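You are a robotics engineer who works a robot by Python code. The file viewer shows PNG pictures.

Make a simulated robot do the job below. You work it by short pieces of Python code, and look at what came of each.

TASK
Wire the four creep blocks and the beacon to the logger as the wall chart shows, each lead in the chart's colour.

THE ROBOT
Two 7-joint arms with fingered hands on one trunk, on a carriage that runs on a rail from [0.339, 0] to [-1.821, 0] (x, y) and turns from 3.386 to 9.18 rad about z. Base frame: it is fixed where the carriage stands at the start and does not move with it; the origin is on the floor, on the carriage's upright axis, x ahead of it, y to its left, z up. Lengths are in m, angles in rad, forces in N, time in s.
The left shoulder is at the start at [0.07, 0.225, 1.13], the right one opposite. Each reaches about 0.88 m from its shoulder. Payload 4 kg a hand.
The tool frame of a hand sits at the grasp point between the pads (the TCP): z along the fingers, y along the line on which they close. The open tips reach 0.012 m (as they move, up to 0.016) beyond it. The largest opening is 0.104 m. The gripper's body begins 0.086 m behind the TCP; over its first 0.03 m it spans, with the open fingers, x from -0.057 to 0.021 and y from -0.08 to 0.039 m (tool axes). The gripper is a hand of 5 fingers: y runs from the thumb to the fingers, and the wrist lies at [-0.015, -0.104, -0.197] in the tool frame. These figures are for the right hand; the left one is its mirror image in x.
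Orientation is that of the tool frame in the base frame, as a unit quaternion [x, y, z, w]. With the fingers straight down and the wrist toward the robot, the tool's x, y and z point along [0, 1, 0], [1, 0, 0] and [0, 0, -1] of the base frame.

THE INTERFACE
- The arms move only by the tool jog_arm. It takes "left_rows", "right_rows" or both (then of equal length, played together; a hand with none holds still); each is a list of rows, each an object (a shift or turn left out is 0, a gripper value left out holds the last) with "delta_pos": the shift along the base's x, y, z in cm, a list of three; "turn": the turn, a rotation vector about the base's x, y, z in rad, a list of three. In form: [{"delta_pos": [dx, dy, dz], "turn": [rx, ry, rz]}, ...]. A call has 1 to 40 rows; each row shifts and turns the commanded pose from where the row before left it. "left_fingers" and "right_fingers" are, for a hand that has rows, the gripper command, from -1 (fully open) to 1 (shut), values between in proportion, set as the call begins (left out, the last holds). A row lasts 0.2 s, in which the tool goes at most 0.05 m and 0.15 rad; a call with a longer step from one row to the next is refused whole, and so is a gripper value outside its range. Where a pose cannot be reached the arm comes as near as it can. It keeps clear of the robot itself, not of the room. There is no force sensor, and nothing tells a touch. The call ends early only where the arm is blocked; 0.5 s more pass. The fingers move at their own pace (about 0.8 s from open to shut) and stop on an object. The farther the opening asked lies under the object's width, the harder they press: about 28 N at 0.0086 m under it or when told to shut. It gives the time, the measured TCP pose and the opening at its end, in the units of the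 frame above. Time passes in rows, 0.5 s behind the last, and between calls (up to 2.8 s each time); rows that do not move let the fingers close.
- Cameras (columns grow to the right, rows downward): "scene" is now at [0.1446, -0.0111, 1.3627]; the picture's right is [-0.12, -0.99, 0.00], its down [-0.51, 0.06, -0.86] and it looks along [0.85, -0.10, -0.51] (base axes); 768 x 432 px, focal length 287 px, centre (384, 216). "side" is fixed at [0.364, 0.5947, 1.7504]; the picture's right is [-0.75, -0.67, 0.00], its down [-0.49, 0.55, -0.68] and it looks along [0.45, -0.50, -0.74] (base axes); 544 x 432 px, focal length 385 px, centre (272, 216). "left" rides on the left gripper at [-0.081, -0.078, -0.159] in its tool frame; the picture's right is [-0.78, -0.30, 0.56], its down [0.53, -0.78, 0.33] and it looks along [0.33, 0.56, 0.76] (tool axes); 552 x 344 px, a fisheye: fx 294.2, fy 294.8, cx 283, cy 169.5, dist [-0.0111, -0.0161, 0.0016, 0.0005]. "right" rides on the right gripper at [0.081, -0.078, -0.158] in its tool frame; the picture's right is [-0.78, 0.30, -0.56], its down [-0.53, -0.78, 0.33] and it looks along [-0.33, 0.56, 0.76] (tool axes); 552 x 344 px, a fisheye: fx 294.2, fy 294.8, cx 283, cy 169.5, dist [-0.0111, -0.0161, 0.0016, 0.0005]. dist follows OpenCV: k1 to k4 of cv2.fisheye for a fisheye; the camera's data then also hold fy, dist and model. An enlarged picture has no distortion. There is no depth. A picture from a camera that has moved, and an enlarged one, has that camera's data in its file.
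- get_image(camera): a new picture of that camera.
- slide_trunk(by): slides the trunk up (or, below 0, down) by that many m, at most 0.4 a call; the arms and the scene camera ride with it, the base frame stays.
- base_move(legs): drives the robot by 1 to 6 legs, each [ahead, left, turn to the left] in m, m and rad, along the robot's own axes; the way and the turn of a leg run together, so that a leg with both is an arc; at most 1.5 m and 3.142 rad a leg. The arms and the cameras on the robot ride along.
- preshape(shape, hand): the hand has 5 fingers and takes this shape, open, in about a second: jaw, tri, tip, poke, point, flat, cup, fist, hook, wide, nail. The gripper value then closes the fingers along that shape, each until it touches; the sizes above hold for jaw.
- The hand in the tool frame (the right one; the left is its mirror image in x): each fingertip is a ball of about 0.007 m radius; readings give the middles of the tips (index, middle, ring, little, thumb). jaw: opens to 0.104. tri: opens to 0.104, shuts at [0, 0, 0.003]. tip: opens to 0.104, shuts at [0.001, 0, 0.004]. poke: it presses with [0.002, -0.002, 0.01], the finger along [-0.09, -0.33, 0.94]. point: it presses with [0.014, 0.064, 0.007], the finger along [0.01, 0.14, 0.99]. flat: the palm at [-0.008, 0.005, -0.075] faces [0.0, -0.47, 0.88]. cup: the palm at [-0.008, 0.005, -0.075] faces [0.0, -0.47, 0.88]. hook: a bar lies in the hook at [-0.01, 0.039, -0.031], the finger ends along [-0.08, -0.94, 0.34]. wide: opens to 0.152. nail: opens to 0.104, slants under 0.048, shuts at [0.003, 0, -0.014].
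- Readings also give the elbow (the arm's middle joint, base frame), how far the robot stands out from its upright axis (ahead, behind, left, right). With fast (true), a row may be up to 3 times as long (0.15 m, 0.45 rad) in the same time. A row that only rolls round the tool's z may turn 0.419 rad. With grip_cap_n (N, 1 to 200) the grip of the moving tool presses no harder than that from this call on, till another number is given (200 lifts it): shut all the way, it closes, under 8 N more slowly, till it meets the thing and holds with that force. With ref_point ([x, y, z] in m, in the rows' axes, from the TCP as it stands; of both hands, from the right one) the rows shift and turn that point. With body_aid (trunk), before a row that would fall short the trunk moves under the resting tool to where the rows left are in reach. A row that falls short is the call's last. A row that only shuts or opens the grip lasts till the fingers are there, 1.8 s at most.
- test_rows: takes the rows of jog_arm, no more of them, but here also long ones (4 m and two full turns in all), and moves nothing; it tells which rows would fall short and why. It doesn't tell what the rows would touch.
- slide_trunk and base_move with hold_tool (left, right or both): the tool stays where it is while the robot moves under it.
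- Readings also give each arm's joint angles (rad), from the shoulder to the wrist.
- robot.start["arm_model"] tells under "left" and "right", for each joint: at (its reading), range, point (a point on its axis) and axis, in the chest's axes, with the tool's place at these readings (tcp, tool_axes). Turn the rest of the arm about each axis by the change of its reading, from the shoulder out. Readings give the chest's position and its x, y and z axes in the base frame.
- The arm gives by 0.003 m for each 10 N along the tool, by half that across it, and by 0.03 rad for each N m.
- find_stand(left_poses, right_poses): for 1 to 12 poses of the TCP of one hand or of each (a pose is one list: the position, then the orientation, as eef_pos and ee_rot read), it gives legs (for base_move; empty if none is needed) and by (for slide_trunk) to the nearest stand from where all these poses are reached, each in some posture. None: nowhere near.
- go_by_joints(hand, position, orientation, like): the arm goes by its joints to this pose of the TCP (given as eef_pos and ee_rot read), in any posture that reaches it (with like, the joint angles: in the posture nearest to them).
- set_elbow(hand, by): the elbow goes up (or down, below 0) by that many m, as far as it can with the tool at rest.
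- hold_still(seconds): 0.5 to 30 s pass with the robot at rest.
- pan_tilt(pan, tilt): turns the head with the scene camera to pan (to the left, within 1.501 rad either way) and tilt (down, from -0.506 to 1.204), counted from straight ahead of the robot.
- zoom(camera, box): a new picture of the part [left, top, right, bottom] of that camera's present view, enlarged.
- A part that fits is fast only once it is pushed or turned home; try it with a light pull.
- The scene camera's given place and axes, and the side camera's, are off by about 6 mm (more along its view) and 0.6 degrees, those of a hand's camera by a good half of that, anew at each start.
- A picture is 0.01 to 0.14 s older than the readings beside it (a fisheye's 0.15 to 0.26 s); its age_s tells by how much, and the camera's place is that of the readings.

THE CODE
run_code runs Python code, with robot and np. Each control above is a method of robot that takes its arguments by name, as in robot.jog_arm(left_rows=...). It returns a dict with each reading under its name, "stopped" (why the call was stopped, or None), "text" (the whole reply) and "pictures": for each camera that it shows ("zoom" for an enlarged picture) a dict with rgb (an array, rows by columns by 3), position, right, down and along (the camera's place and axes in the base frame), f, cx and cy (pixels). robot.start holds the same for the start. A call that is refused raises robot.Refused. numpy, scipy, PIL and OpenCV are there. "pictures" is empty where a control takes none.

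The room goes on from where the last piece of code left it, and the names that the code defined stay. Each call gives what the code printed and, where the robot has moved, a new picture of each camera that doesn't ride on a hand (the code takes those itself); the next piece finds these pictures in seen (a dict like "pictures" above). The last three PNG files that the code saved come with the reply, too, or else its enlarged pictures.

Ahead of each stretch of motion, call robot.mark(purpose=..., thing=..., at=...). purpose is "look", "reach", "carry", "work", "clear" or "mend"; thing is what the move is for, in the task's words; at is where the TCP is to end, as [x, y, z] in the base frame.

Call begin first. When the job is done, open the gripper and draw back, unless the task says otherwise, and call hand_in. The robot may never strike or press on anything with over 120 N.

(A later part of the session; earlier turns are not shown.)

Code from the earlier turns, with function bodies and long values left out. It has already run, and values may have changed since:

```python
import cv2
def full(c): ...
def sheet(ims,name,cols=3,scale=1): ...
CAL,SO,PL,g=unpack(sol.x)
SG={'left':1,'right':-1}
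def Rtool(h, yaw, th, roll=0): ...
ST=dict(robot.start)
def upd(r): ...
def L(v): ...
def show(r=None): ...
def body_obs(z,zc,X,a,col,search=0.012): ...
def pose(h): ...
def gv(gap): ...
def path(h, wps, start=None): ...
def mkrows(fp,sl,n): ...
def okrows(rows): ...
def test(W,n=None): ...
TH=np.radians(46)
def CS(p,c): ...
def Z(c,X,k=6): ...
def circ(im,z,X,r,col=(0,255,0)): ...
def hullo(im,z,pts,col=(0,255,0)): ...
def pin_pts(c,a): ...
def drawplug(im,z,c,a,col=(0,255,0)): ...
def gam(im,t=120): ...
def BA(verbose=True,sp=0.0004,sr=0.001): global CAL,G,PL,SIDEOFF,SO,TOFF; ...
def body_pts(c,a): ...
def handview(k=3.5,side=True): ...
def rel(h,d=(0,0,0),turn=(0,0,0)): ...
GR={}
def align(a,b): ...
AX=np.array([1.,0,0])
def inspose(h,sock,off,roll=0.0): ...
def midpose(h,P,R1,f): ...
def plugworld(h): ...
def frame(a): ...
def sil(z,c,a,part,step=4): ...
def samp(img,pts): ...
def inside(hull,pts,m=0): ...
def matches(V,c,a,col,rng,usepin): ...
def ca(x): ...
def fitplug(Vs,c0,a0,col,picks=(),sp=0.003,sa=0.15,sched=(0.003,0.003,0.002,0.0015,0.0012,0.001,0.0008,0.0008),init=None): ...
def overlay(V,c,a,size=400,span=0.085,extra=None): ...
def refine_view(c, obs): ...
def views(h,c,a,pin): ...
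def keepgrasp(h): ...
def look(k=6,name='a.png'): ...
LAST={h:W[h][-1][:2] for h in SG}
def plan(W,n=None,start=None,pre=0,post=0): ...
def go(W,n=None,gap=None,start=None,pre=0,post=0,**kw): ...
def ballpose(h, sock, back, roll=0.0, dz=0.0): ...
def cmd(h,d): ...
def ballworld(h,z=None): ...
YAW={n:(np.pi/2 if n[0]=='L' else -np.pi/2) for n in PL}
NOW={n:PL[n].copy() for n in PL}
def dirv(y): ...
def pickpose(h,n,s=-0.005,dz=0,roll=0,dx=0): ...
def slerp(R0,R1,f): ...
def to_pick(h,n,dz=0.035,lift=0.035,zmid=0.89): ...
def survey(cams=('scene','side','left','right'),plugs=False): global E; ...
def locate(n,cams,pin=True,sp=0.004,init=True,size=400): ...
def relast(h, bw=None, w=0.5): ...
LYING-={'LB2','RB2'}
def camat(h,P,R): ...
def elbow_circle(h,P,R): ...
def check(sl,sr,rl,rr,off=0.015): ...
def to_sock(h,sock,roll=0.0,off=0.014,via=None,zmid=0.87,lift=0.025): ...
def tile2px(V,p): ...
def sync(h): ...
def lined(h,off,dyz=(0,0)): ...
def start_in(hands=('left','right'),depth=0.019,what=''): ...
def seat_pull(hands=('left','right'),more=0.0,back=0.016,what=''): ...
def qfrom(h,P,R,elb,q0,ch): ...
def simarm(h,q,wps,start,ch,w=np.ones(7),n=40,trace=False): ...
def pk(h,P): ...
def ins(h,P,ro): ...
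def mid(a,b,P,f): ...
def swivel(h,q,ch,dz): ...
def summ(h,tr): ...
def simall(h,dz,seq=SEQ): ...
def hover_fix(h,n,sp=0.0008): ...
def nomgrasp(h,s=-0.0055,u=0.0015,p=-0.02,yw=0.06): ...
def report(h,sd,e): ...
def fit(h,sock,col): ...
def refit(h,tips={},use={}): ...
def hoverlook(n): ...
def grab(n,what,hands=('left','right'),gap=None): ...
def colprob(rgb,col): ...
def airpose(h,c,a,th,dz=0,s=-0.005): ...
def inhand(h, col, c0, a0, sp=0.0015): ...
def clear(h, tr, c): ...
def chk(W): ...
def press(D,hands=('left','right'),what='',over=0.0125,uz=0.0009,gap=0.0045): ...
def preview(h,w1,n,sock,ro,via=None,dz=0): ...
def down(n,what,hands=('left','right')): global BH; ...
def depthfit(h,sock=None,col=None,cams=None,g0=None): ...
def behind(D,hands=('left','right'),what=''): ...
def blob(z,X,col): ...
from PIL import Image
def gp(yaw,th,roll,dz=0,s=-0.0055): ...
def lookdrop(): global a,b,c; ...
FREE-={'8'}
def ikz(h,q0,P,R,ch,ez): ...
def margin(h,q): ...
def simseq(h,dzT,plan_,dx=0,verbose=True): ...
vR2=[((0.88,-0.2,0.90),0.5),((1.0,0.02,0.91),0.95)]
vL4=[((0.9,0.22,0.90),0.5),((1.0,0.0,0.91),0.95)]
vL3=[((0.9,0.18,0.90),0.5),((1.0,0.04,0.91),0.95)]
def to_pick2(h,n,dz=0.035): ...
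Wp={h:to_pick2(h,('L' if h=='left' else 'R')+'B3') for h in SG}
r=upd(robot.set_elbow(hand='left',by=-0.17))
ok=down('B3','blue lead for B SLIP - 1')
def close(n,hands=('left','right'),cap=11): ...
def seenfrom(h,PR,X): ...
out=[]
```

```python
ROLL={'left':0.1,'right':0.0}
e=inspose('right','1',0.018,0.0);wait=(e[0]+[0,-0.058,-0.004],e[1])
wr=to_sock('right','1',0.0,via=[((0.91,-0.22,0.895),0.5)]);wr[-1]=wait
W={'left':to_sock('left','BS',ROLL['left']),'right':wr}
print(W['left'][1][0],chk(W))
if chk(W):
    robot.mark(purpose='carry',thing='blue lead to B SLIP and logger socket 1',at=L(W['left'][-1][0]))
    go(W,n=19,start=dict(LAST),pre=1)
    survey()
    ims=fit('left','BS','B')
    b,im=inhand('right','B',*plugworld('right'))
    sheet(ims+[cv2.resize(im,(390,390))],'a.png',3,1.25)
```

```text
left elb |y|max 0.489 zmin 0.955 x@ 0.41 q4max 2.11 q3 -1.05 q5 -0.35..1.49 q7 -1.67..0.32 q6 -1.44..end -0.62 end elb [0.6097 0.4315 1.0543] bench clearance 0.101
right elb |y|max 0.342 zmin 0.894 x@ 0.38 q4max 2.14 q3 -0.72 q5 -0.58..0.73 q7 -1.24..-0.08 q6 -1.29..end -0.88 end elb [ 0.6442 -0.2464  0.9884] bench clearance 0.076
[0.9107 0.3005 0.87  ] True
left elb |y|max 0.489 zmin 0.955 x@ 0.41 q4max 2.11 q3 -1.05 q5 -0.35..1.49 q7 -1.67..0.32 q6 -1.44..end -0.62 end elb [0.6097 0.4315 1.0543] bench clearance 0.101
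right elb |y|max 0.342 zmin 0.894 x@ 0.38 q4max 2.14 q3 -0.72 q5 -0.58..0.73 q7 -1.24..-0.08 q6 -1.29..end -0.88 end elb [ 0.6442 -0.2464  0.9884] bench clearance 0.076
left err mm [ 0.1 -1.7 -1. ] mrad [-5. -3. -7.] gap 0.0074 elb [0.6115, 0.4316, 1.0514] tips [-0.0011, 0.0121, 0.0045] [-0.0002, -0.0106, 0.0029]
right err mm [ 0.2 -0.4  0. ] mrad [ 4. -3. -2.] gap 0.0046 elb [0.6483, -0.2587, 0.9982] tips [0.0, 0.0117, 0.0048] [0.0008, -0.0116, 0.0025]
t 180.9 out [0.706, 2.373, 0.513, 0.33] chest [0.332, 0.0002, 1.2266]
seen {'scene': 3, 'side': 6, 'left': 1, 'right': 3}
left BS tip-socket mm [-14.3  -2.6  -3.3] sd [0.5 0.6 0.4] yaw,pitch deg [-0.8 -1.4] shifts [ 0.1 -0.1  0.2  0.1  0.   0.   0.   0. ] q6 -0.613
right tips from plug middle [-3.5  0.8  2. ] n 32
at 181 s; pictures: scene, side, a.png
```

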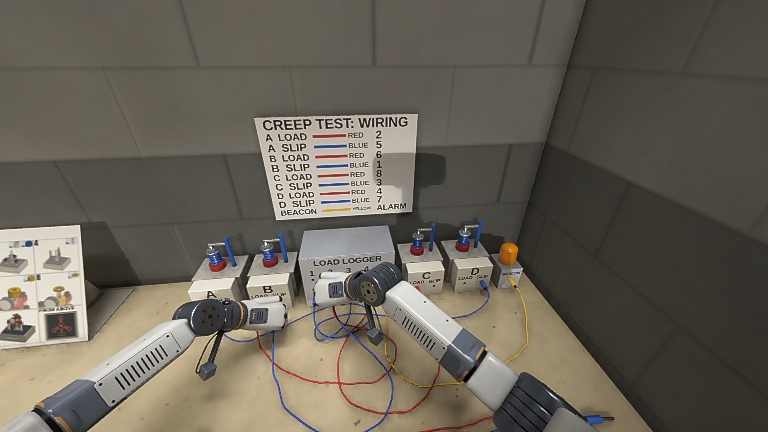

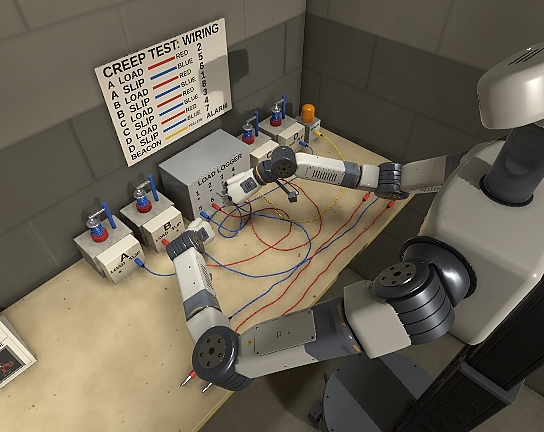

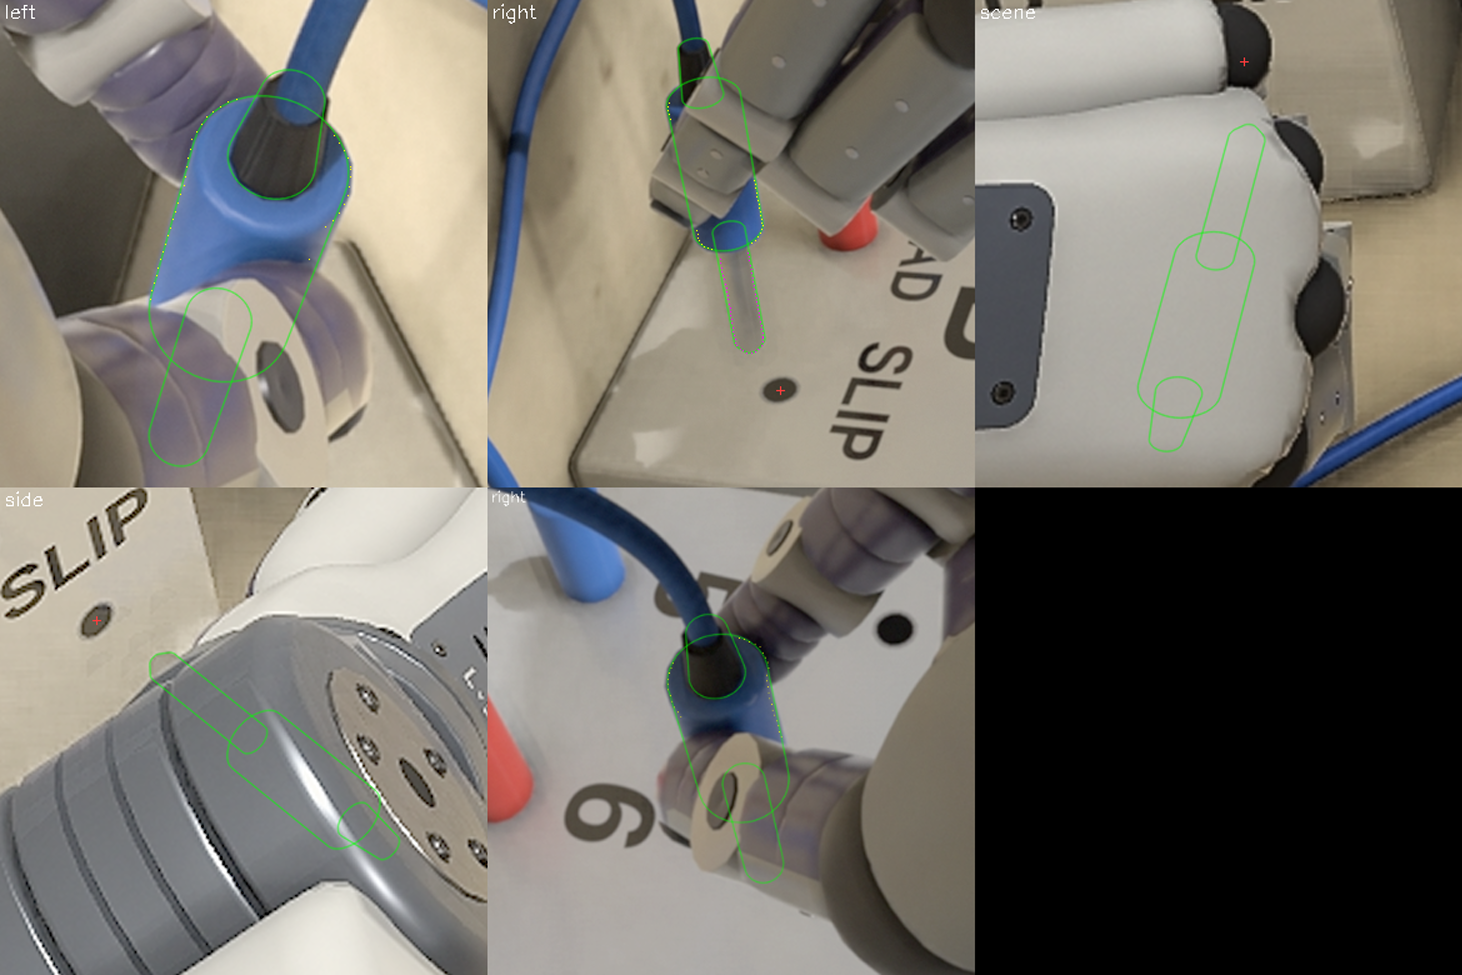

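```python
D=start_in(('left',),depth=0.015,what='blue plug into B SLIP')
FREE-={'BS'}
b,im=inhand('right','B',*plugworld('right'));print(ST['right_fingertips'][0],ST['right_fingertips'][4])
sheet(D['left'][1]+[cv2.resize(im,(400,400))],'a.png',4,1.0)
```

```text
left err mm [-2.4 -1.6 -0.2] mrad [ 1. -0. -1.] gap 0.0073 elb [0.6249, 0.4169, 1.0527] tips [-0.0011, 0.0121, 0.0045] [-0.0012, -0.0112, 0.0032]
t 183.2 out [0.733, 2.373, 0.494, 0.33] chest [0.3309, -0.0003, 1.2269]
seen {'scene': 3, 'side': 5, 'left': 1, 'right': 2}
left BS body to panel mm 18.3 sd 0.6 yaw,pitch [ 0.4 -0.5] yz [-0.5  0.1] tips from rear face [12.5  1.2  2.4]
right tips from plug middle [-4.6  0.   2. ] n 34
[0.0, 0.0117, 0.0048] [0.0008, -0.0116, 0.0025]
at 183 s; pictures: scene, side, a.png
```

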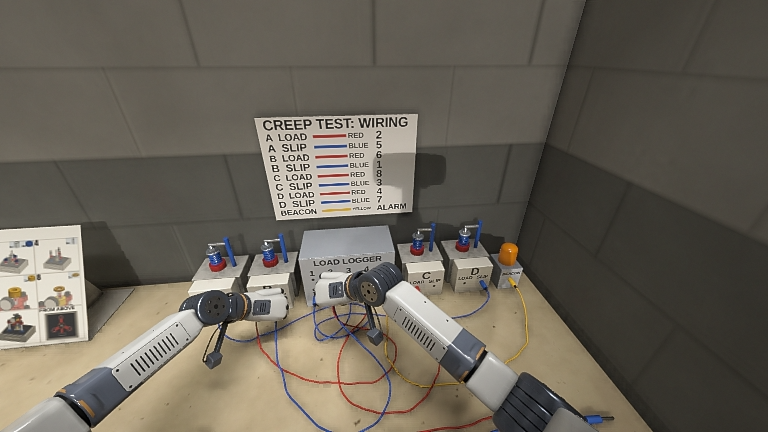

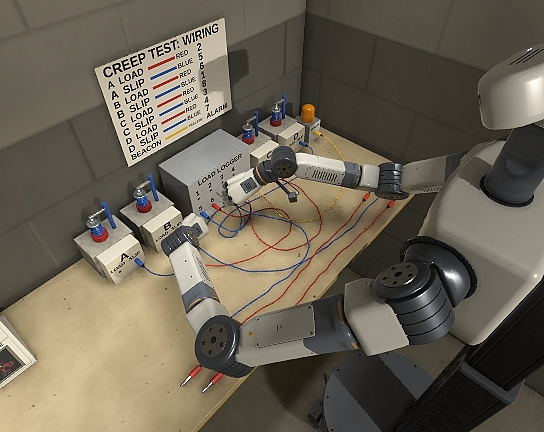

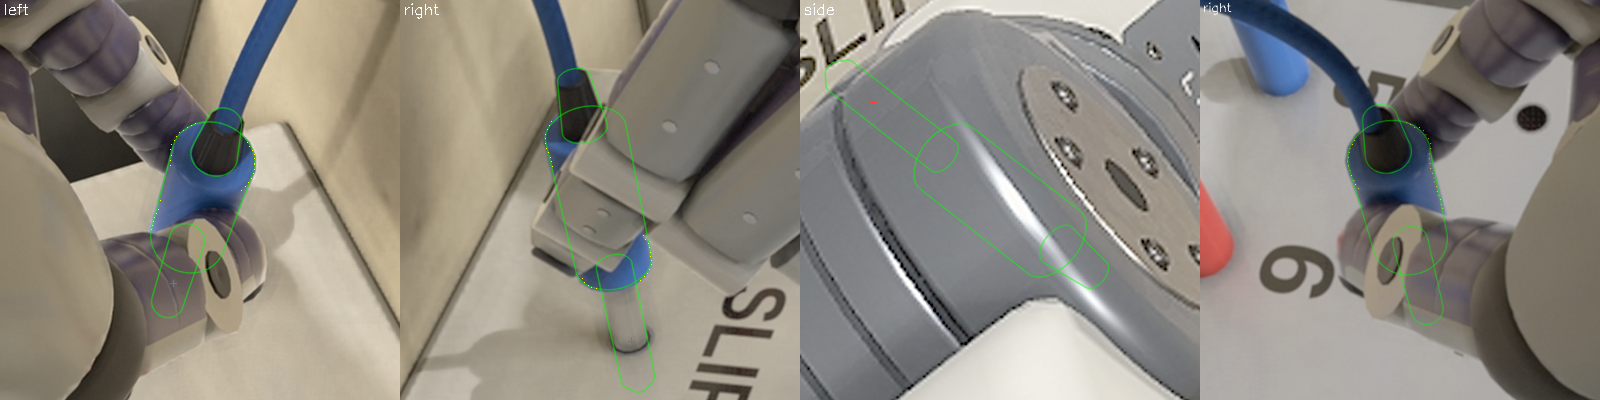

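```python
D=behind(D,('left',),what='blue plug in B SLIP');ims=list(D['left'][1][:2])
g,_,b=D['left']
if 0.012<g<0.021 and -0.012<b[0]<-0.006:
    D=press(D,('left',),what='blue plug home in B SLIP');ims+=D['left'][1][:2]
b,im=inhand('right','B',*plugworld('right'));print(ST['right_fingertips'][0],ST['right_fingertips'][4])
sheet(ims+[cv2.resize(im,(400,400))],'a.png',3,1.0)
```

```text
left err mm [ 0.3 -0.2 -1.1] mrad [ 3. -2.  2.] gap 0.0209 elb [0.6102, 0.4289, 1.0501] tips [-0.0011, 0.0167, 0.0033] [-0.0005, -0.0165, 0.0035]
t 185.3 out [0.712, 2.373, 0.511, 0.33] chest [0.3314, -0.0002, 1.2257]
seen {'scene': 3, 'side': 5, 'left': 0, 'right': 2}
left BS body to panel mm 16.7 sd 0.5 yaw,pitch [-0.5  0.4] yz [ 0.1 -0.3] tips from rear face [-11.1   1.3   1.4]
left err mm [-11.4  -0.9  -1.2] mrad [ 1. 12. -2.] gap 0.0079 elb [0.6346, 0.405, 1.0538] tips [-0.0024, 0.0053, 0.0021] [-0.0051, -0.0094, 0.0031]
t 188.5 out [0.736, 2.373, 0.484, 0.33] chest [0.3274, -0.0002, 1.2268]
seen {'scene': 3, 'side': 5, 'left': 1, 'right': 2}
left BS body to panel mm -1.1 sd 0.8 yaw,pitch [-0.  -0.2] yz [0.1 0. ] tips from rear face [-2.2 -1.  -2.5]
right tips from plug middle [-3.5  0.9  1.5] n 31
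[0.0, 0.0117, 0.0048] [0.0008, -0.0116, 0.0025]
at 189 s; pictures: scene, side, a.png
```

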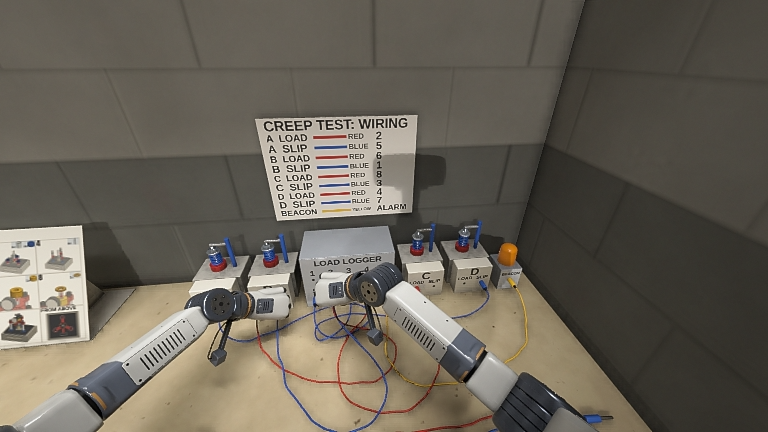

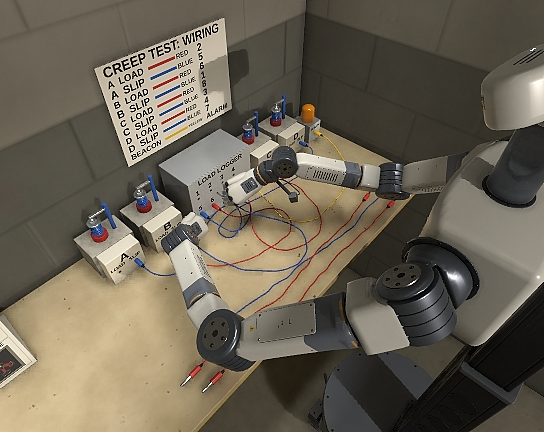

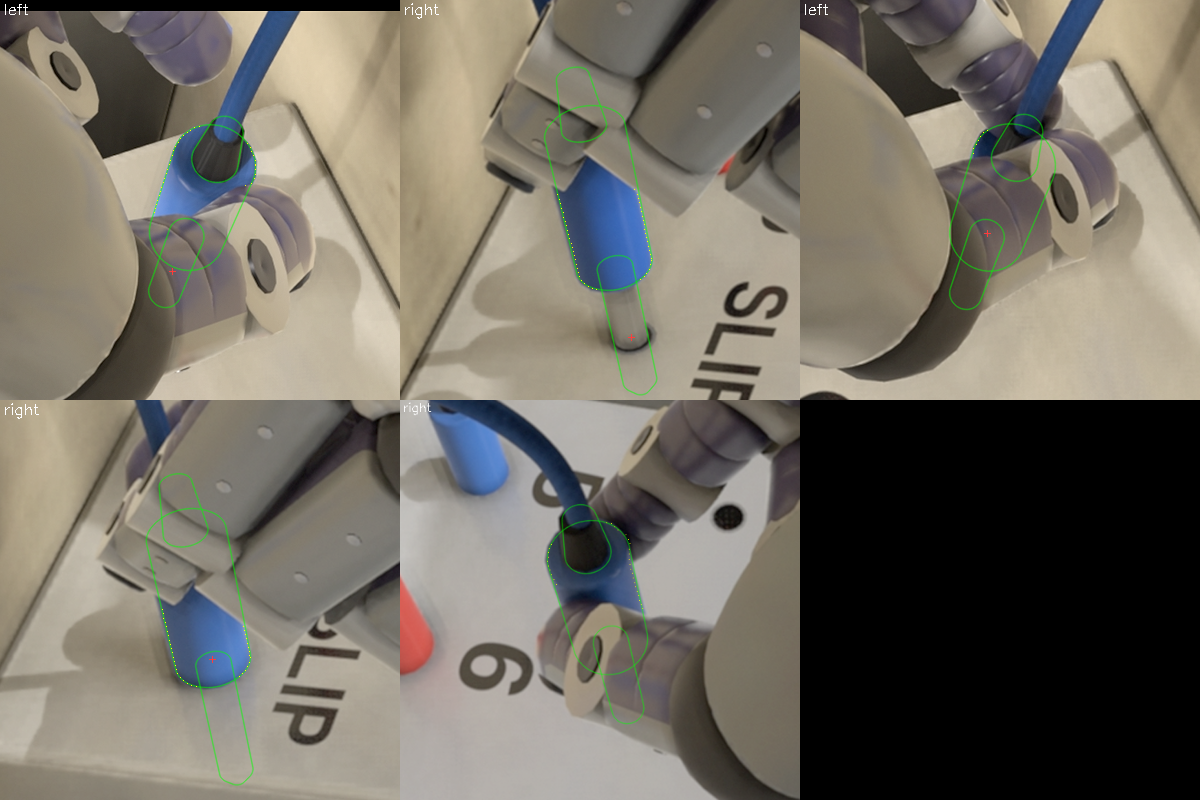

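```python
D=seat_pull(('left',),back=0.0175,what='light pull on blue plug in B SLIP')
if D['left'][0]<0.0005:
    P,R=LAST['left'];Rv=Rtool('left',0,TH,0.05)
    e=inspose('right','1',0.014,0.0)
    W={'left':[(P+[-0.008,0.004,0.03],R,0.7),(np.array([1.03,0.275,0.912]),Rv)],'right':[(LAST['right'][0]+[0,0.012,0.001],e[1],1.0),e]}
    robot.mark(purpose='carry',thing='blue plug to logger socket 1',at=L(e[0]))
    go(W,n=5,gap={'left':0.022,'right':None},start=dict(LAST),pre=1)
    survey()
    ims=fit('right','1','B')
    sheet(ims+D['left'][1][:2],'a.png',3,1.25)
else: sheet(D['left'][1],'a.png',3)
```

```text
left err mm [ 1.1  1.2 -3.1] mrad [3. 3. 3.] gap 0.0054 elb [0.6253, 0.4143, 1.0536] tips [-0.0013, 0.0069, 0.0033] [-0.0008, -0.0075, 0.0023]
t 189.6 out [0.732, 2.373, 0.494, 0.33] chest [0.3327, -0.0004, 1.2278]
seen {'scene': 3, 'side': 5, 'left': 2, 'right': 2}
left BS body to panel mm -0.9 sd 0.7 yaw,pitch [-0.4 -0.8] yz [0.4 0.4] tips from rear face [-6.9  1.8 -4.1]
left err mm [-0.4 -2.2  0.2] mrad [2. 2. 0.] gap 0.022 elb [0.5928, 0.4653, 1.0824] tips [-0.0001, 0.0176, 0.004] [-0.0008, -0.0195, 0.003]
right err mm [-0.2 -1.2  1.9] mrad [ 2.  1. -3.] gap 0.0048 elb [0.6599, -0.2063, 1.0107] tips [0.0, 0.0117, 0.0048] [-0.0005, -0.0122, 0.0027]
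t 191.9 out [0.712, 2.373, 0.545, 0.291] chest [0.3315, -0.0002, 1.227]
seen {'scene': 2, 'side': 4, 'left': 3, 'right': 2}
right 1 tip-socket mm [-12.5   1.2  -0.5] sd [0.5 0.7 0.4] yaw,pitch deg [ 1.6 -0.9] shifts [-0. -0. -0.  0.  0.  0.  0.  0.] q6 -0.813
at 192 s; pictures: scene, side, a.png
```

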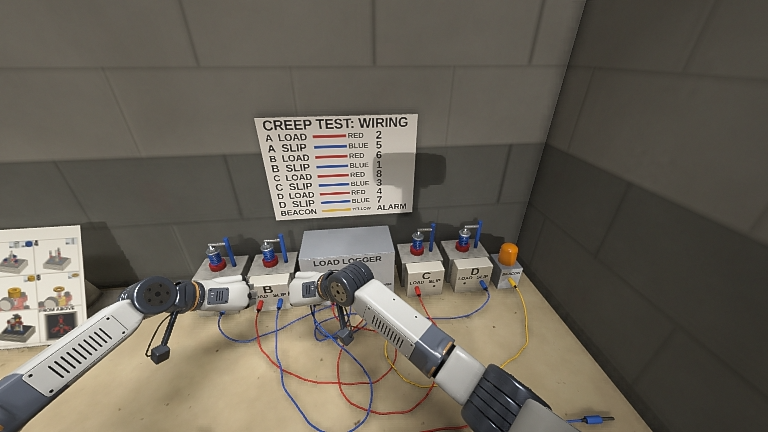

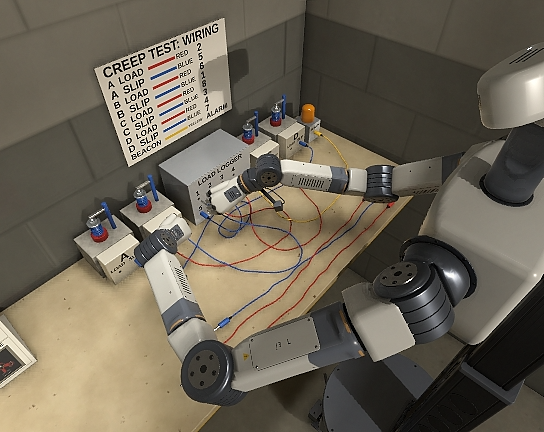

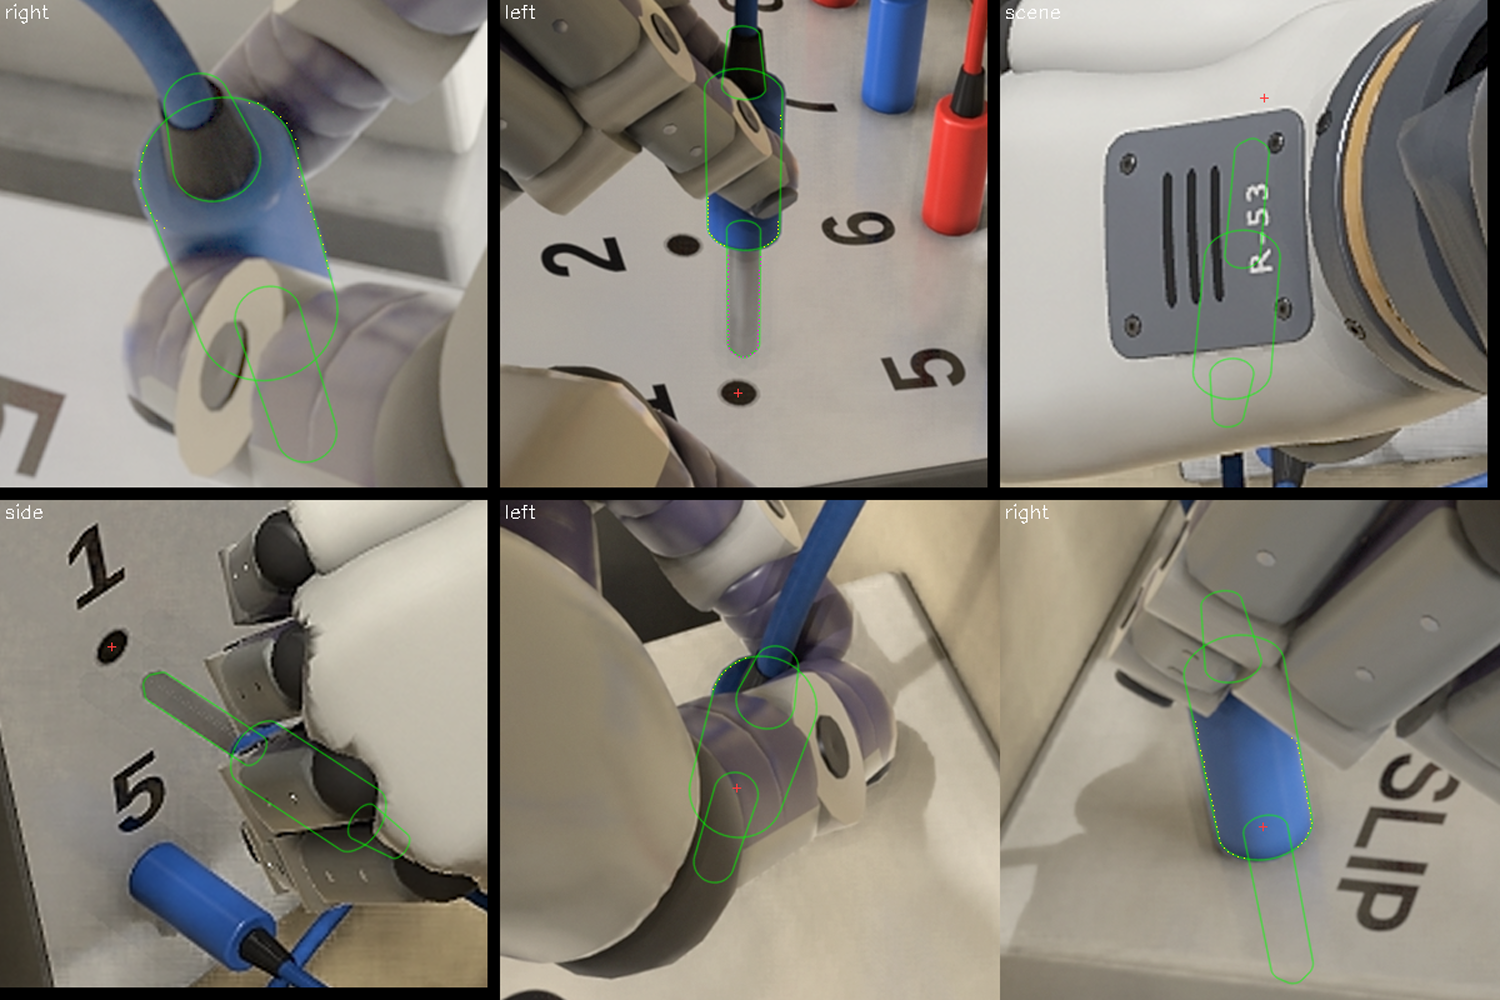

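```python
D=start_in(('right',),depth=0.015,what='blue plug into logger socket 1');ims=list(D['right'][1])
FREE-={'1'}
g,_,b=D['right']
if 0.012<g<0.0205 and 0.006<b[0]<0.017 and abs(ST['right_fingertips'][0][1]-ST['right_fingertips'][4][1])>0.021:
    D=behind(D,('right',),what='blue plug in logger socket 1');ims+=D['right'][1]
sheet(ims,'a.png',3,1.0)
```

```text
right err mm [-3.7  1.8 -0.2] mrad [ 1. -2.  1.] gap 0.0054 elb [0.6786, -0.204, 1.0315] tips [0.0, 0.0117, 0.0048] [0.0013, -0.0105, 0.0031]
t 194.2 out [0.731, 2.373, 0.546, 0.29] chest [0.3298, -0.0014, 1.2271]
seen {'scene': 2, 'side': 2, 'left': 1, 'right': 2}
right 1 body to panel mm 18.4 sd 0.5 yaw,pitch [-1.2 -0.1] yz [ 1.1 -0.3] tips from rear face [12.  -0.1  1.9]
right err mm [-2.6  2.  -1.2] mrad [3. 2. 3.] gap 0.0191 elb [0.667, -0.2137, 1.0201] tips [0.0001, 0.017, 0.0035] [-0.0004, -0.0178, 0.0029]
t 196.2 out [0.712, 2.373, 0.547, 0.291] chest [0.3307, 0.0005, 1.2273]
seen {'scene': 2, 'side': 3, 'left': 1, 'right': 2}
right 1 body to panel mm 18.5 sd 0.6 yaw,pitch [-0.2  1.1] yz [ 0.2 -0.5] tips from rear face [-7.2  1.   1.7]
at 196 s; pictures: scene, side, a.png
```

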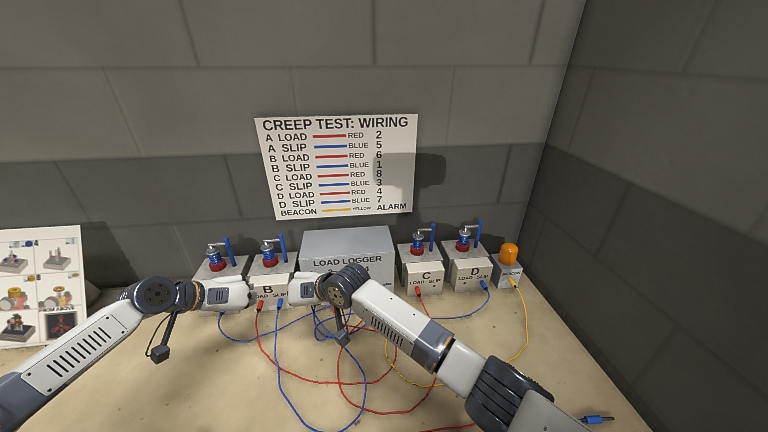

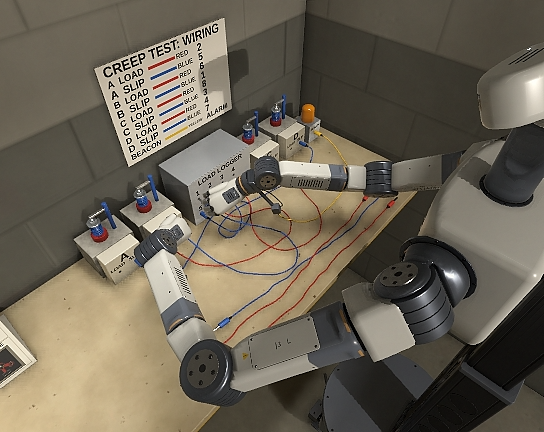

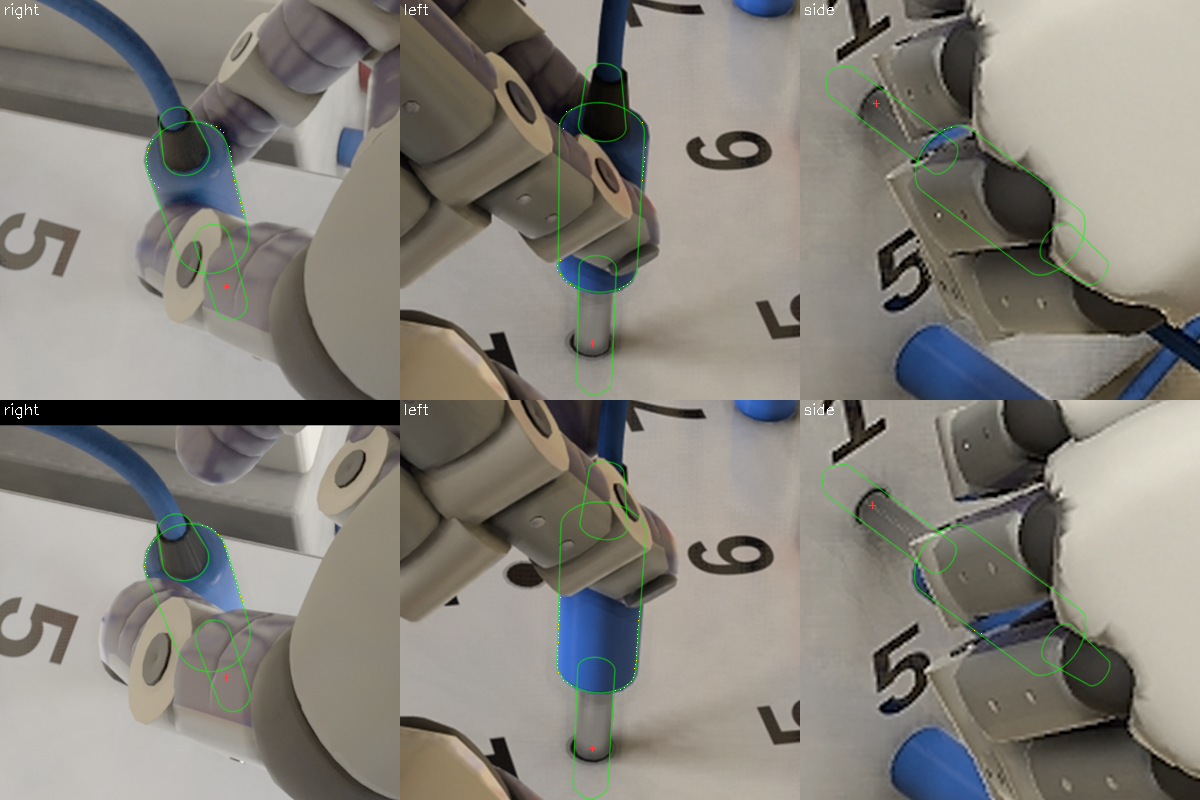

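```python
D=press(D,('right',),what='blue plug home in logger socket 1',uz=0.0012);ims=list(D['right'][1])
if D['right'][0]<0.0003:
    D=seat_pull(('right',),back=0.0165,what='light pull on blue plug in socket 1');ims+=D['right'][1]
sheet(ims,'a.png',3,1.0)
```

```text
right err mm [-9.5  3.2  1.1] mrad [2. 6. 5.] gap 0.0051 elb [0.6865, -0.2064, 1.0447] tips [0.0002, 0.006, 0.0033] [0.0028, -0.0116, 0.0032]
t 199.1 out [0.736, 2.373, 0.547, 0.289] chest [0.3279, -0.0008, 1.225]
seen {'scene': 2, 'side': 2, 'left': 1, 'right': 2}
right 1 body to panel mm -1.3 sd 0.7 yaw,pitch [-0.   0.8] yz [-0.2 -0.2] tips from rear face [-1.5  3.1  1.4]
right err mm [-0.5  0.1 -0.4] mrad [2. 4. 1.] gap 0.0019 elb [0.6792, -0.2163, 1.037] tips [0.002, 0.0082, 0.0046] [-0.0008, -0.0119, 0.0029]
t 200.2 out [0.73, 2.373, 0.547, 0.291] chest [0.331, -0.0001, 1.2252]
seen {'scene': 2, 'side': 2, 'left': 1, 'right': 2}
right 1 body to panel mm -0.7 sd 0.6 yaw,pitch [0.1 0.6] yz [-0.3  0.1] tips from rear face [-8.4  0.4 -1.4]
at 200 s; pictures: scene, side, a.png
```

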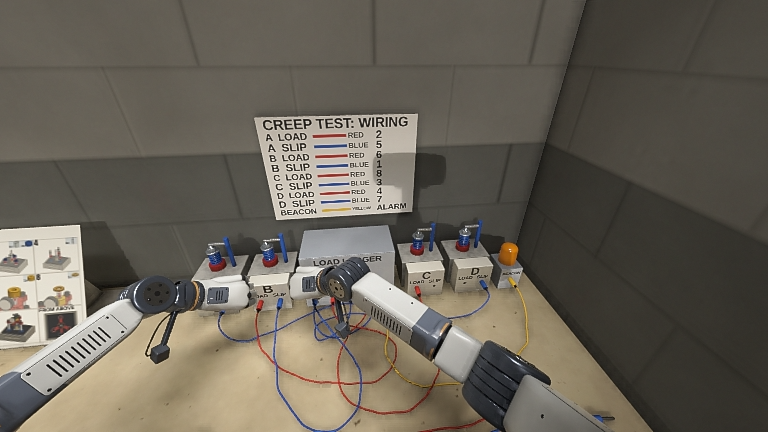

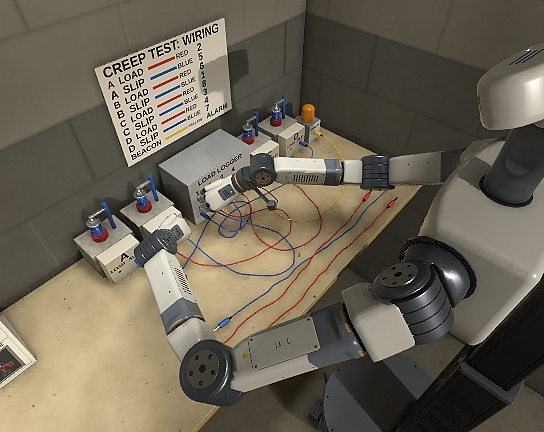

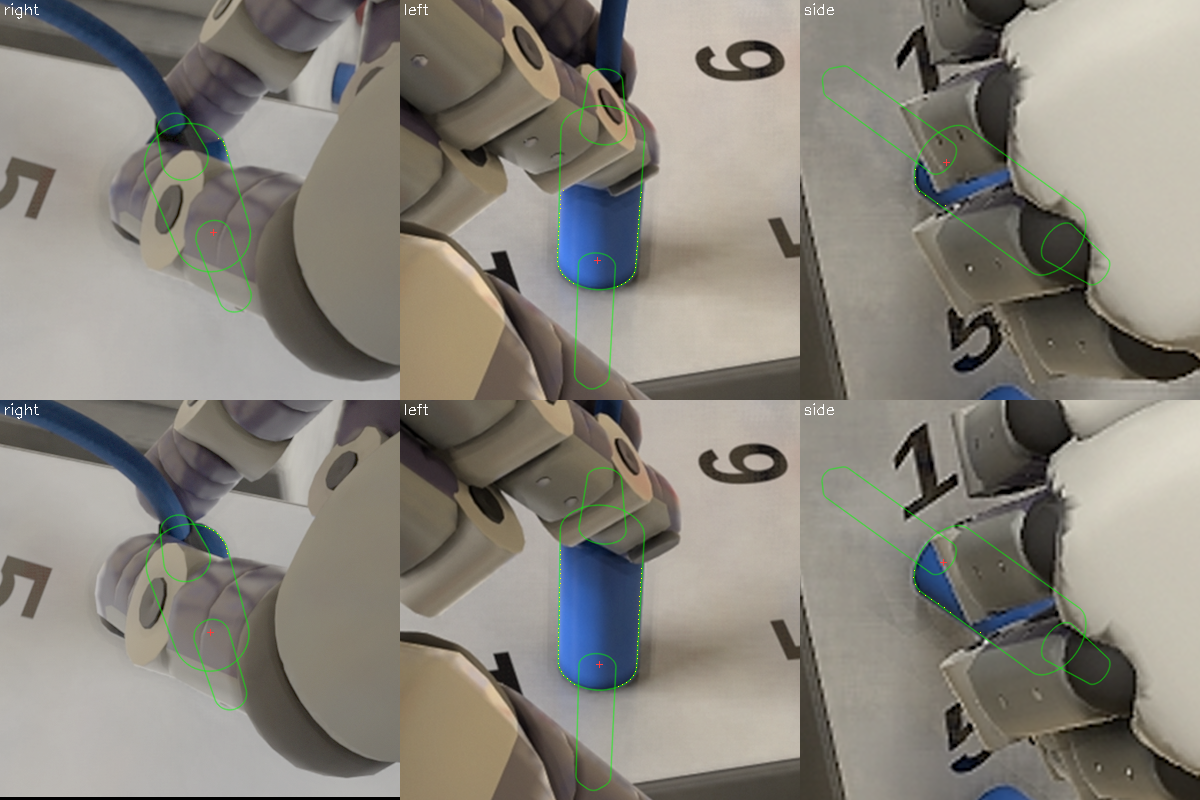

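```python
survey()
ims=locate('RR3',['side','scene'])
for sw in (0,-0.04,-0.07):
    simseq('right',0,[('R3','DL',0,None,sw),('B4','CS',0,None,0),('R4','2',0,vR2,0)]);print()
simseq('left',0,[('R3','4',0.1,vL4,0),('B4','3',0.1,vL3,0),('R4','AL',0.2,None,0)])
z=robot.zoom(camera='side',box=[160,170,440,400])['pictures']['zoom']
sheet(ims+[cv2.resize(gam(z['rgb']),None,fx=1.5,fy=1.5)],'a.png',3)
```

```text
seen {'scene': 2, 'side': 2, 'left': 1, 'right': 2}
RR3 at [ 0.748  -0.336   0.8081] moved mm [-1.1 -4.5 -0.1] yaw -83.8 shifts [-0.  0.  0.  0.]
  right R3 DL roll 0 sw 0 y1 0.450 y2 0.531 mg 0.169 j4 cl 0.083 q6 -0.729 q4 0.909 ez 1.081 pz 0.956
  right B4 CS roll 0 sw 0 y1 0.561 y2 0.561 mg -0.078 j3 cl 0.108 q6 0.501 q4 1.101 ez 1.222 pz 1.130
  right R4 2 roll 0 sw 0 y1 0.522 y2 0.509 mg -0.091 j3 cl 0.120 q6 -0.563 q4 1.146 ez 1.073 pz 1.020

  right R3 DL roll 0 sw -0.04 y1 0.450 y2 0.520 mg 0.169 j4 cl 0.083 q6 -0.821 q4 0.909 ez 1.055 pz 0.956
  right B4 CS roll 0 sw 0 y1 0.557 y2 0.556 mg 0.251 j4 cl 0.108 q6 -0.507 q4 1.101 ez 1.085 pz 1.082
  right R4 2 roll 0 sw 0 y1 0.536 y2 0.525 mg 0.084 j4 cl 0.120 q6 -0.354 q4 1.146 ez 1.139 pz 1.062

  right R3 DL roll 0 sw -0.07 y1 0.450 y2 0.481 mg 0.169 j4 cl 0.083 q6 -0.957 q4 0.909 ez 1.024 pz 0.956
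  right B4 CS roll 0 sw 0 y1 0.494 y2 0.511 mg 0.251 j4 cl 0.108 q6 -0.686 q4 1.101 ez 1.037 pz 0.940
  right R4 2 roll 0 sw 0 y1 0.492 y2 0.475 mg 0.084 j4 cl 0.110 q6 -0.654 q4 1.146 ez 1.046 pz 0.984

  left R3 4 roll 0.1 sw 0 y1 0.555 y2 0.543 mg 0.202 j4 cl 0.106 q6 -0.645 q4 1.173 ez 1.081 pz 1.084
  left B4 3 roll 0.1 sw 0 y1 0.467 y2 0.466 mg 0.185 j6 cl 0.106 q6 -0.550 q4 1.251 ez 1.109 pz 0.998
  left R4 AL roll 0.2 sw 0 y1 0.554 y2 0.561 mg 0.055 j4 cl 0.115 q6 -0.678 q4 0.822 ez 1.129 pz 1.111
at 200 s; pictures: none, as the robot has not moved
```

```python
print(len(ims),z['rgb'].shape)
sheet(ims,'c.png',2)
Image.fromarray(cv2.resize(gam(z['rgb']),None,fx=2,fy=2,interpolation=cv2.INTER_CUBIC)).save('d.png')
```

```text
2 (432, 544, 3)
at 200 s; pictures: c.png, d.png
```

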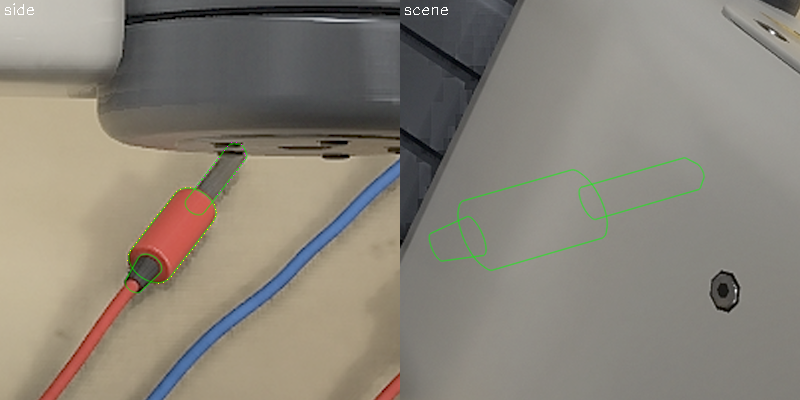

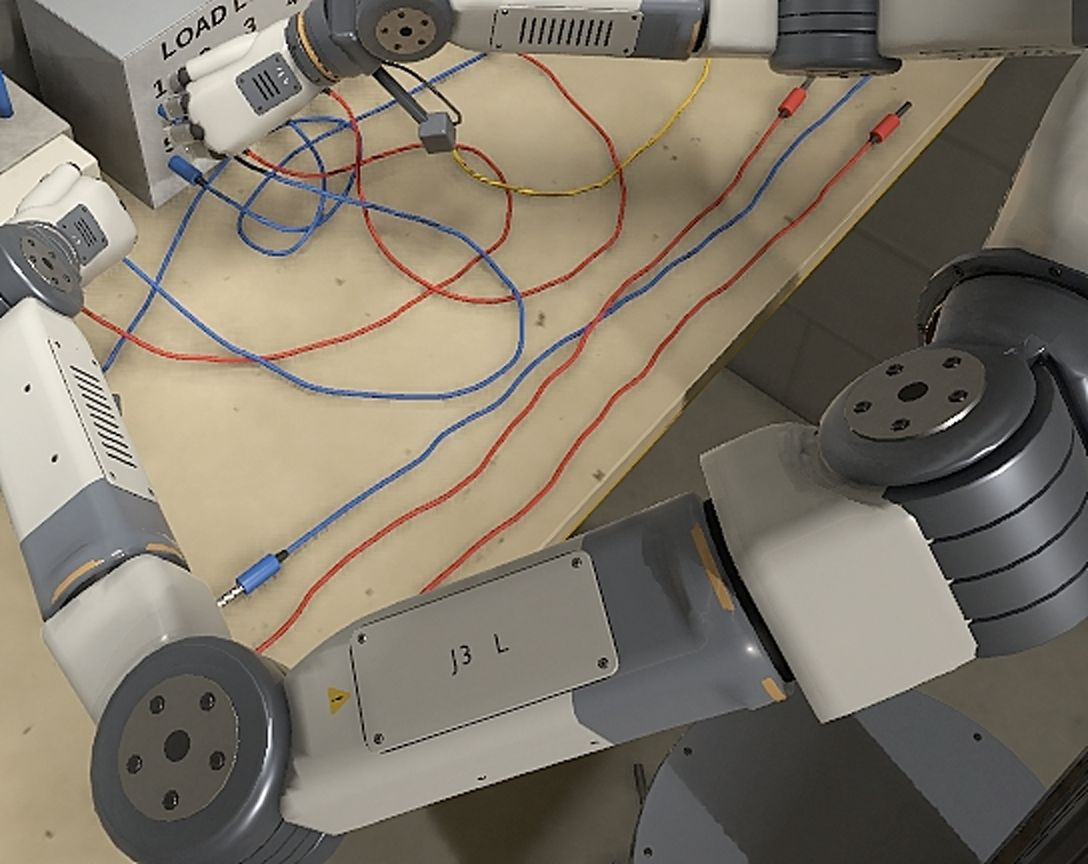

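```python
def var_pick(h,n,fx,fy,fr,zmid=0.93,dz=0.035,lift=0.03):
    P,R=LAST[h];e=pickpose(h,n,dz=dz);p1=P+[-0.012,0,lift]
    m=np.array([p1[0]+fx*(e[0][0]-p1[0]),p1[1]+fy*(e[0][1]-p1[1]),zmid])
    return [(p1,R,0.7),(m,slerp(R,e[1],fr)),e]
ch=np.array(ST['chest position'])
for fx,fy in [(0.5,0.5),(0.3,0.7),(0.15,0.8),(0.7,0.35)]:
    for fr in (0.25,0.5,0.75):
        w=var_pick('right','RR3',fx,fy,fr);q,t=simarm('right',ST['right_joint angles'],w,LAST['right'],ch,trace=True,n=24)
        print(fx,fy,fr,summ('right',t),t[-1,:3])
```

```text
0.5 0.5 0.25 elb |y|max 0.429 zmin 0.945 x@ 0.39 q4max 2.31 q3 -0.96 q5 -0.46..0.74 q7 -1.02..0.26 q6 -1.55..end -1.55 [ 0.3909 -0.4187  0.9452]
0.5 0.5 0.5 elb |y|max 0.431 zmin 0.939 x@ 0.49 q4max 2.25 q3 -0.96 q5 -0.44..0.74 q7 -1.03..0.32 q6 -1.58..end -1.58 [ 0.4011 -0.4315  0.9543]
0.5 0.5 0.75 elb |y|max 0.437 zmin 0.928 x@ 0.51 q4max 2.23 q3 -0.96 q5 -0.43..0.74 q7 -1.02..0.34 q6 -1.70..end -1.59 [ 0.4061 -0.4367  0.9584]
0.3 0.7 0.25 elb |y|max 0.456 zmin 0.941 x@ 0.39 q4max 2.23 q3 -0.96 q5 -0.47..0.74 q7 -1.02..0.24 q6 -1.54..end -1.54 [ 0.3865 -0.4124  0.9411]
0.3 0.7 0.5 elb |y|max 0.426 zmin 0.950 x@ 0.40 q4max 2.23 q3 -0.96 q5 -0.45..0.74 q7 -1.02..0.29 q6 -1.56..end -1.56 [ 0.3966 -0.4258  0.9501]
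0.3 0.7 0.75 elb |y|max 0.432 zmin 0.945 x@ 0.48 q4max 2.23 q3 -0.96 q5 -0.44..0.74 q7 -1.02..0.32 q6 -1.58..end -1.58 [ 0.4019 -0.4317  0.9545]
0.15 0.8 0.25 elb |y|max 0.457 zmin 0.942 x@ 0.39 q4max 2.23 q3 -0.96 q5 -0.47..0.81 q7 -1.01..0.25 q6 -1.54..end -1.54 [ 0.3877 -0.4143  0.9423]
0.15 0.8 0.5 elb |y|max 0.428 zmin 0.949 x@ 0.40 q4max 2.23 q3 -0.96 q5 -0.45..0.74 q7 -1.02..0.29 q6 -1.56..end -1.56 [ 0.3958 -0.4249  0.9494]
0.15 0.8 0.75 elb |y|max 0.431 zmin 0.951 x@ 0.46 q4max 2.23 q3 -0.96 q5 -0.44..0.74 q7 -1.02..0.32 q6 -1.57..end -1.57 [ 0.4011 -0.431   0.954 ]
0.7 0.35 0.25 elb |y|max 0.428 zmin 0.934 x@ 0.48 q4max 2.37 q3 -0.96 q5 -0.45..0.74 q7 -1.03..0.30 q6 -1.57..end -1.57 [ 0.3978 -0.4282  0.9519]
0.7 0.35 0.5 elb |y|max 0.440 zmin 0.920 x@ 0.51 q4max 2.31 q3 -0.96 q5 -0.47..0.75 q7 -1.03..0.35 q6 -1.68..end -1.59 [ 0.4081 -0.44    0.9611]
0.7 0.35 0.75 elb |y|max 0.444 zmin 0.915 x@ 0.52 q4max 2.25 q3 -0.98 q5 -0.55..0.74 q7 -1.02..0.37 q6 -1.85..end -1.60 [ 0.4125 -0.4441  0.9647]
at 200 s; pictures: none, as the robot has not moved
```

```python
Wp={'right':var_pick('right','RR3',0.42,0.58,0.4),'left':to_pick2('left','LR3')}
Wp['left'][0][0][2]=0.90
if chk(Wp):
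    robot.mark(purpose='reach',thing='red lead for D LOAD - 4',at=L(Wp['right'][-1][0]))
    go(Wp,n=18,gap=0.022,start=dict(LAST),pre=1)
    survey()
    ims=locate('LR3',['left','side'])+locate('RR3',['right'])
    for dz in (0,-0.05,-0.065): preview('right',[],'RR3','DL',0,dz=dz)
    sheet(ims,'a.png',3)
```

```text
right elb |y|max 0.423 zmin 0.948 x@ 0.39 q4max 2.24 q3 -0.97 q5 -0.45..0.75 q7 -1.04..0.28 q6 -1.56..end -1.56 end elb [ 0.3941 -0.4225  0.9478] bench clearance 0.098
left elb |y|max 0.531 zmin 1.064 x@ 0.40 q4max 2.21 q3 -1.00 q5 -0.18..1.62 q7 -1.68..0.67 q6 -1.46..end -1.46 end elb [0.3993 0.5249 1.0641] bench clearance 0.141
right err mm [-2.4 -0.2  1.9] mrad [-4. -5. -1.] gap 0.0219 elb [0.3912, -0.4232, 0.9486] tips [-0.0003, 0.0177, 0.0034] [-0.0005, -0.0185, 0.0027]
left err mm [ 0.8  0.3 -0. ] mrad [ 0. -1. -1.] gap 0.022 elb [0.401, 0.5233, 1.0686] tips [-0.0001, 0.0176, 0.004] [-0.0008, -0.0195, 0.003]
t 205.2 out [0.458, 2.373, 0.606, 0.499] chest [0.3324, -0.0007, 1.2273]
seen {'scene': 6, 'side': 6, 'left': 0, 'right': 0}
LR3 at [0.7293 0.4493 0.808 ] moved mm [-2.4 -0.5 -0.1] yaw 91.4 shifts [ 1.5  0.3 -0.3 -0.1]
  tips [0.7314 0.4448 0.8446] by reading [0.7325 0.4451 0.8431] by command [0.7317 0.4449 0.8431]
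RR3 at [ 0.7451 -0.3368  0.8081] moved mm [-2.9 -0.8 -0. ] yaw -84.0 shifts [-0.6 -0.3]
  tips [ 0.7466 -0.3336  0.8441] by reading [ 0.7451 -0.3312  0.845 ] by command [ 0.7475 -0.331   0.8431]
right RR3 DL elb |y|max 0.532 zmin 0.949 x@ 0.39 q4max 2.27 q3 -1.25 q5 -0.50..2.12 q7 -2.31..0.35 q6 -1.54..end -0.75 end elb [ 0.6107 -0.4465  1.073 ] clear 0.105 0.111
right RR3 DL elb |y|max 0.486 zmin 0.897 x@ 0.32 q4max 2.27 q3 -0.47 q5 -0.67..1.67 q7 -2.23..-0.24 q6 -1.15..end -0.95 end elb [ 0.6032 -0.4126  1.0255] clear 0.105 0.106
right RR3 DL elb |y|max 0.486 zmin 0.897 x@ 0.32 q4max 2.27 q3 -0.47 q5 -0.67..1.67 q7 -2.23..-0.24 q6 -1.15..end -0.95 end elb [ 0.6032 -0.4126  1.0255] clear 0.105 0.106
at 205 s; pictures: scene, side, a.png
```

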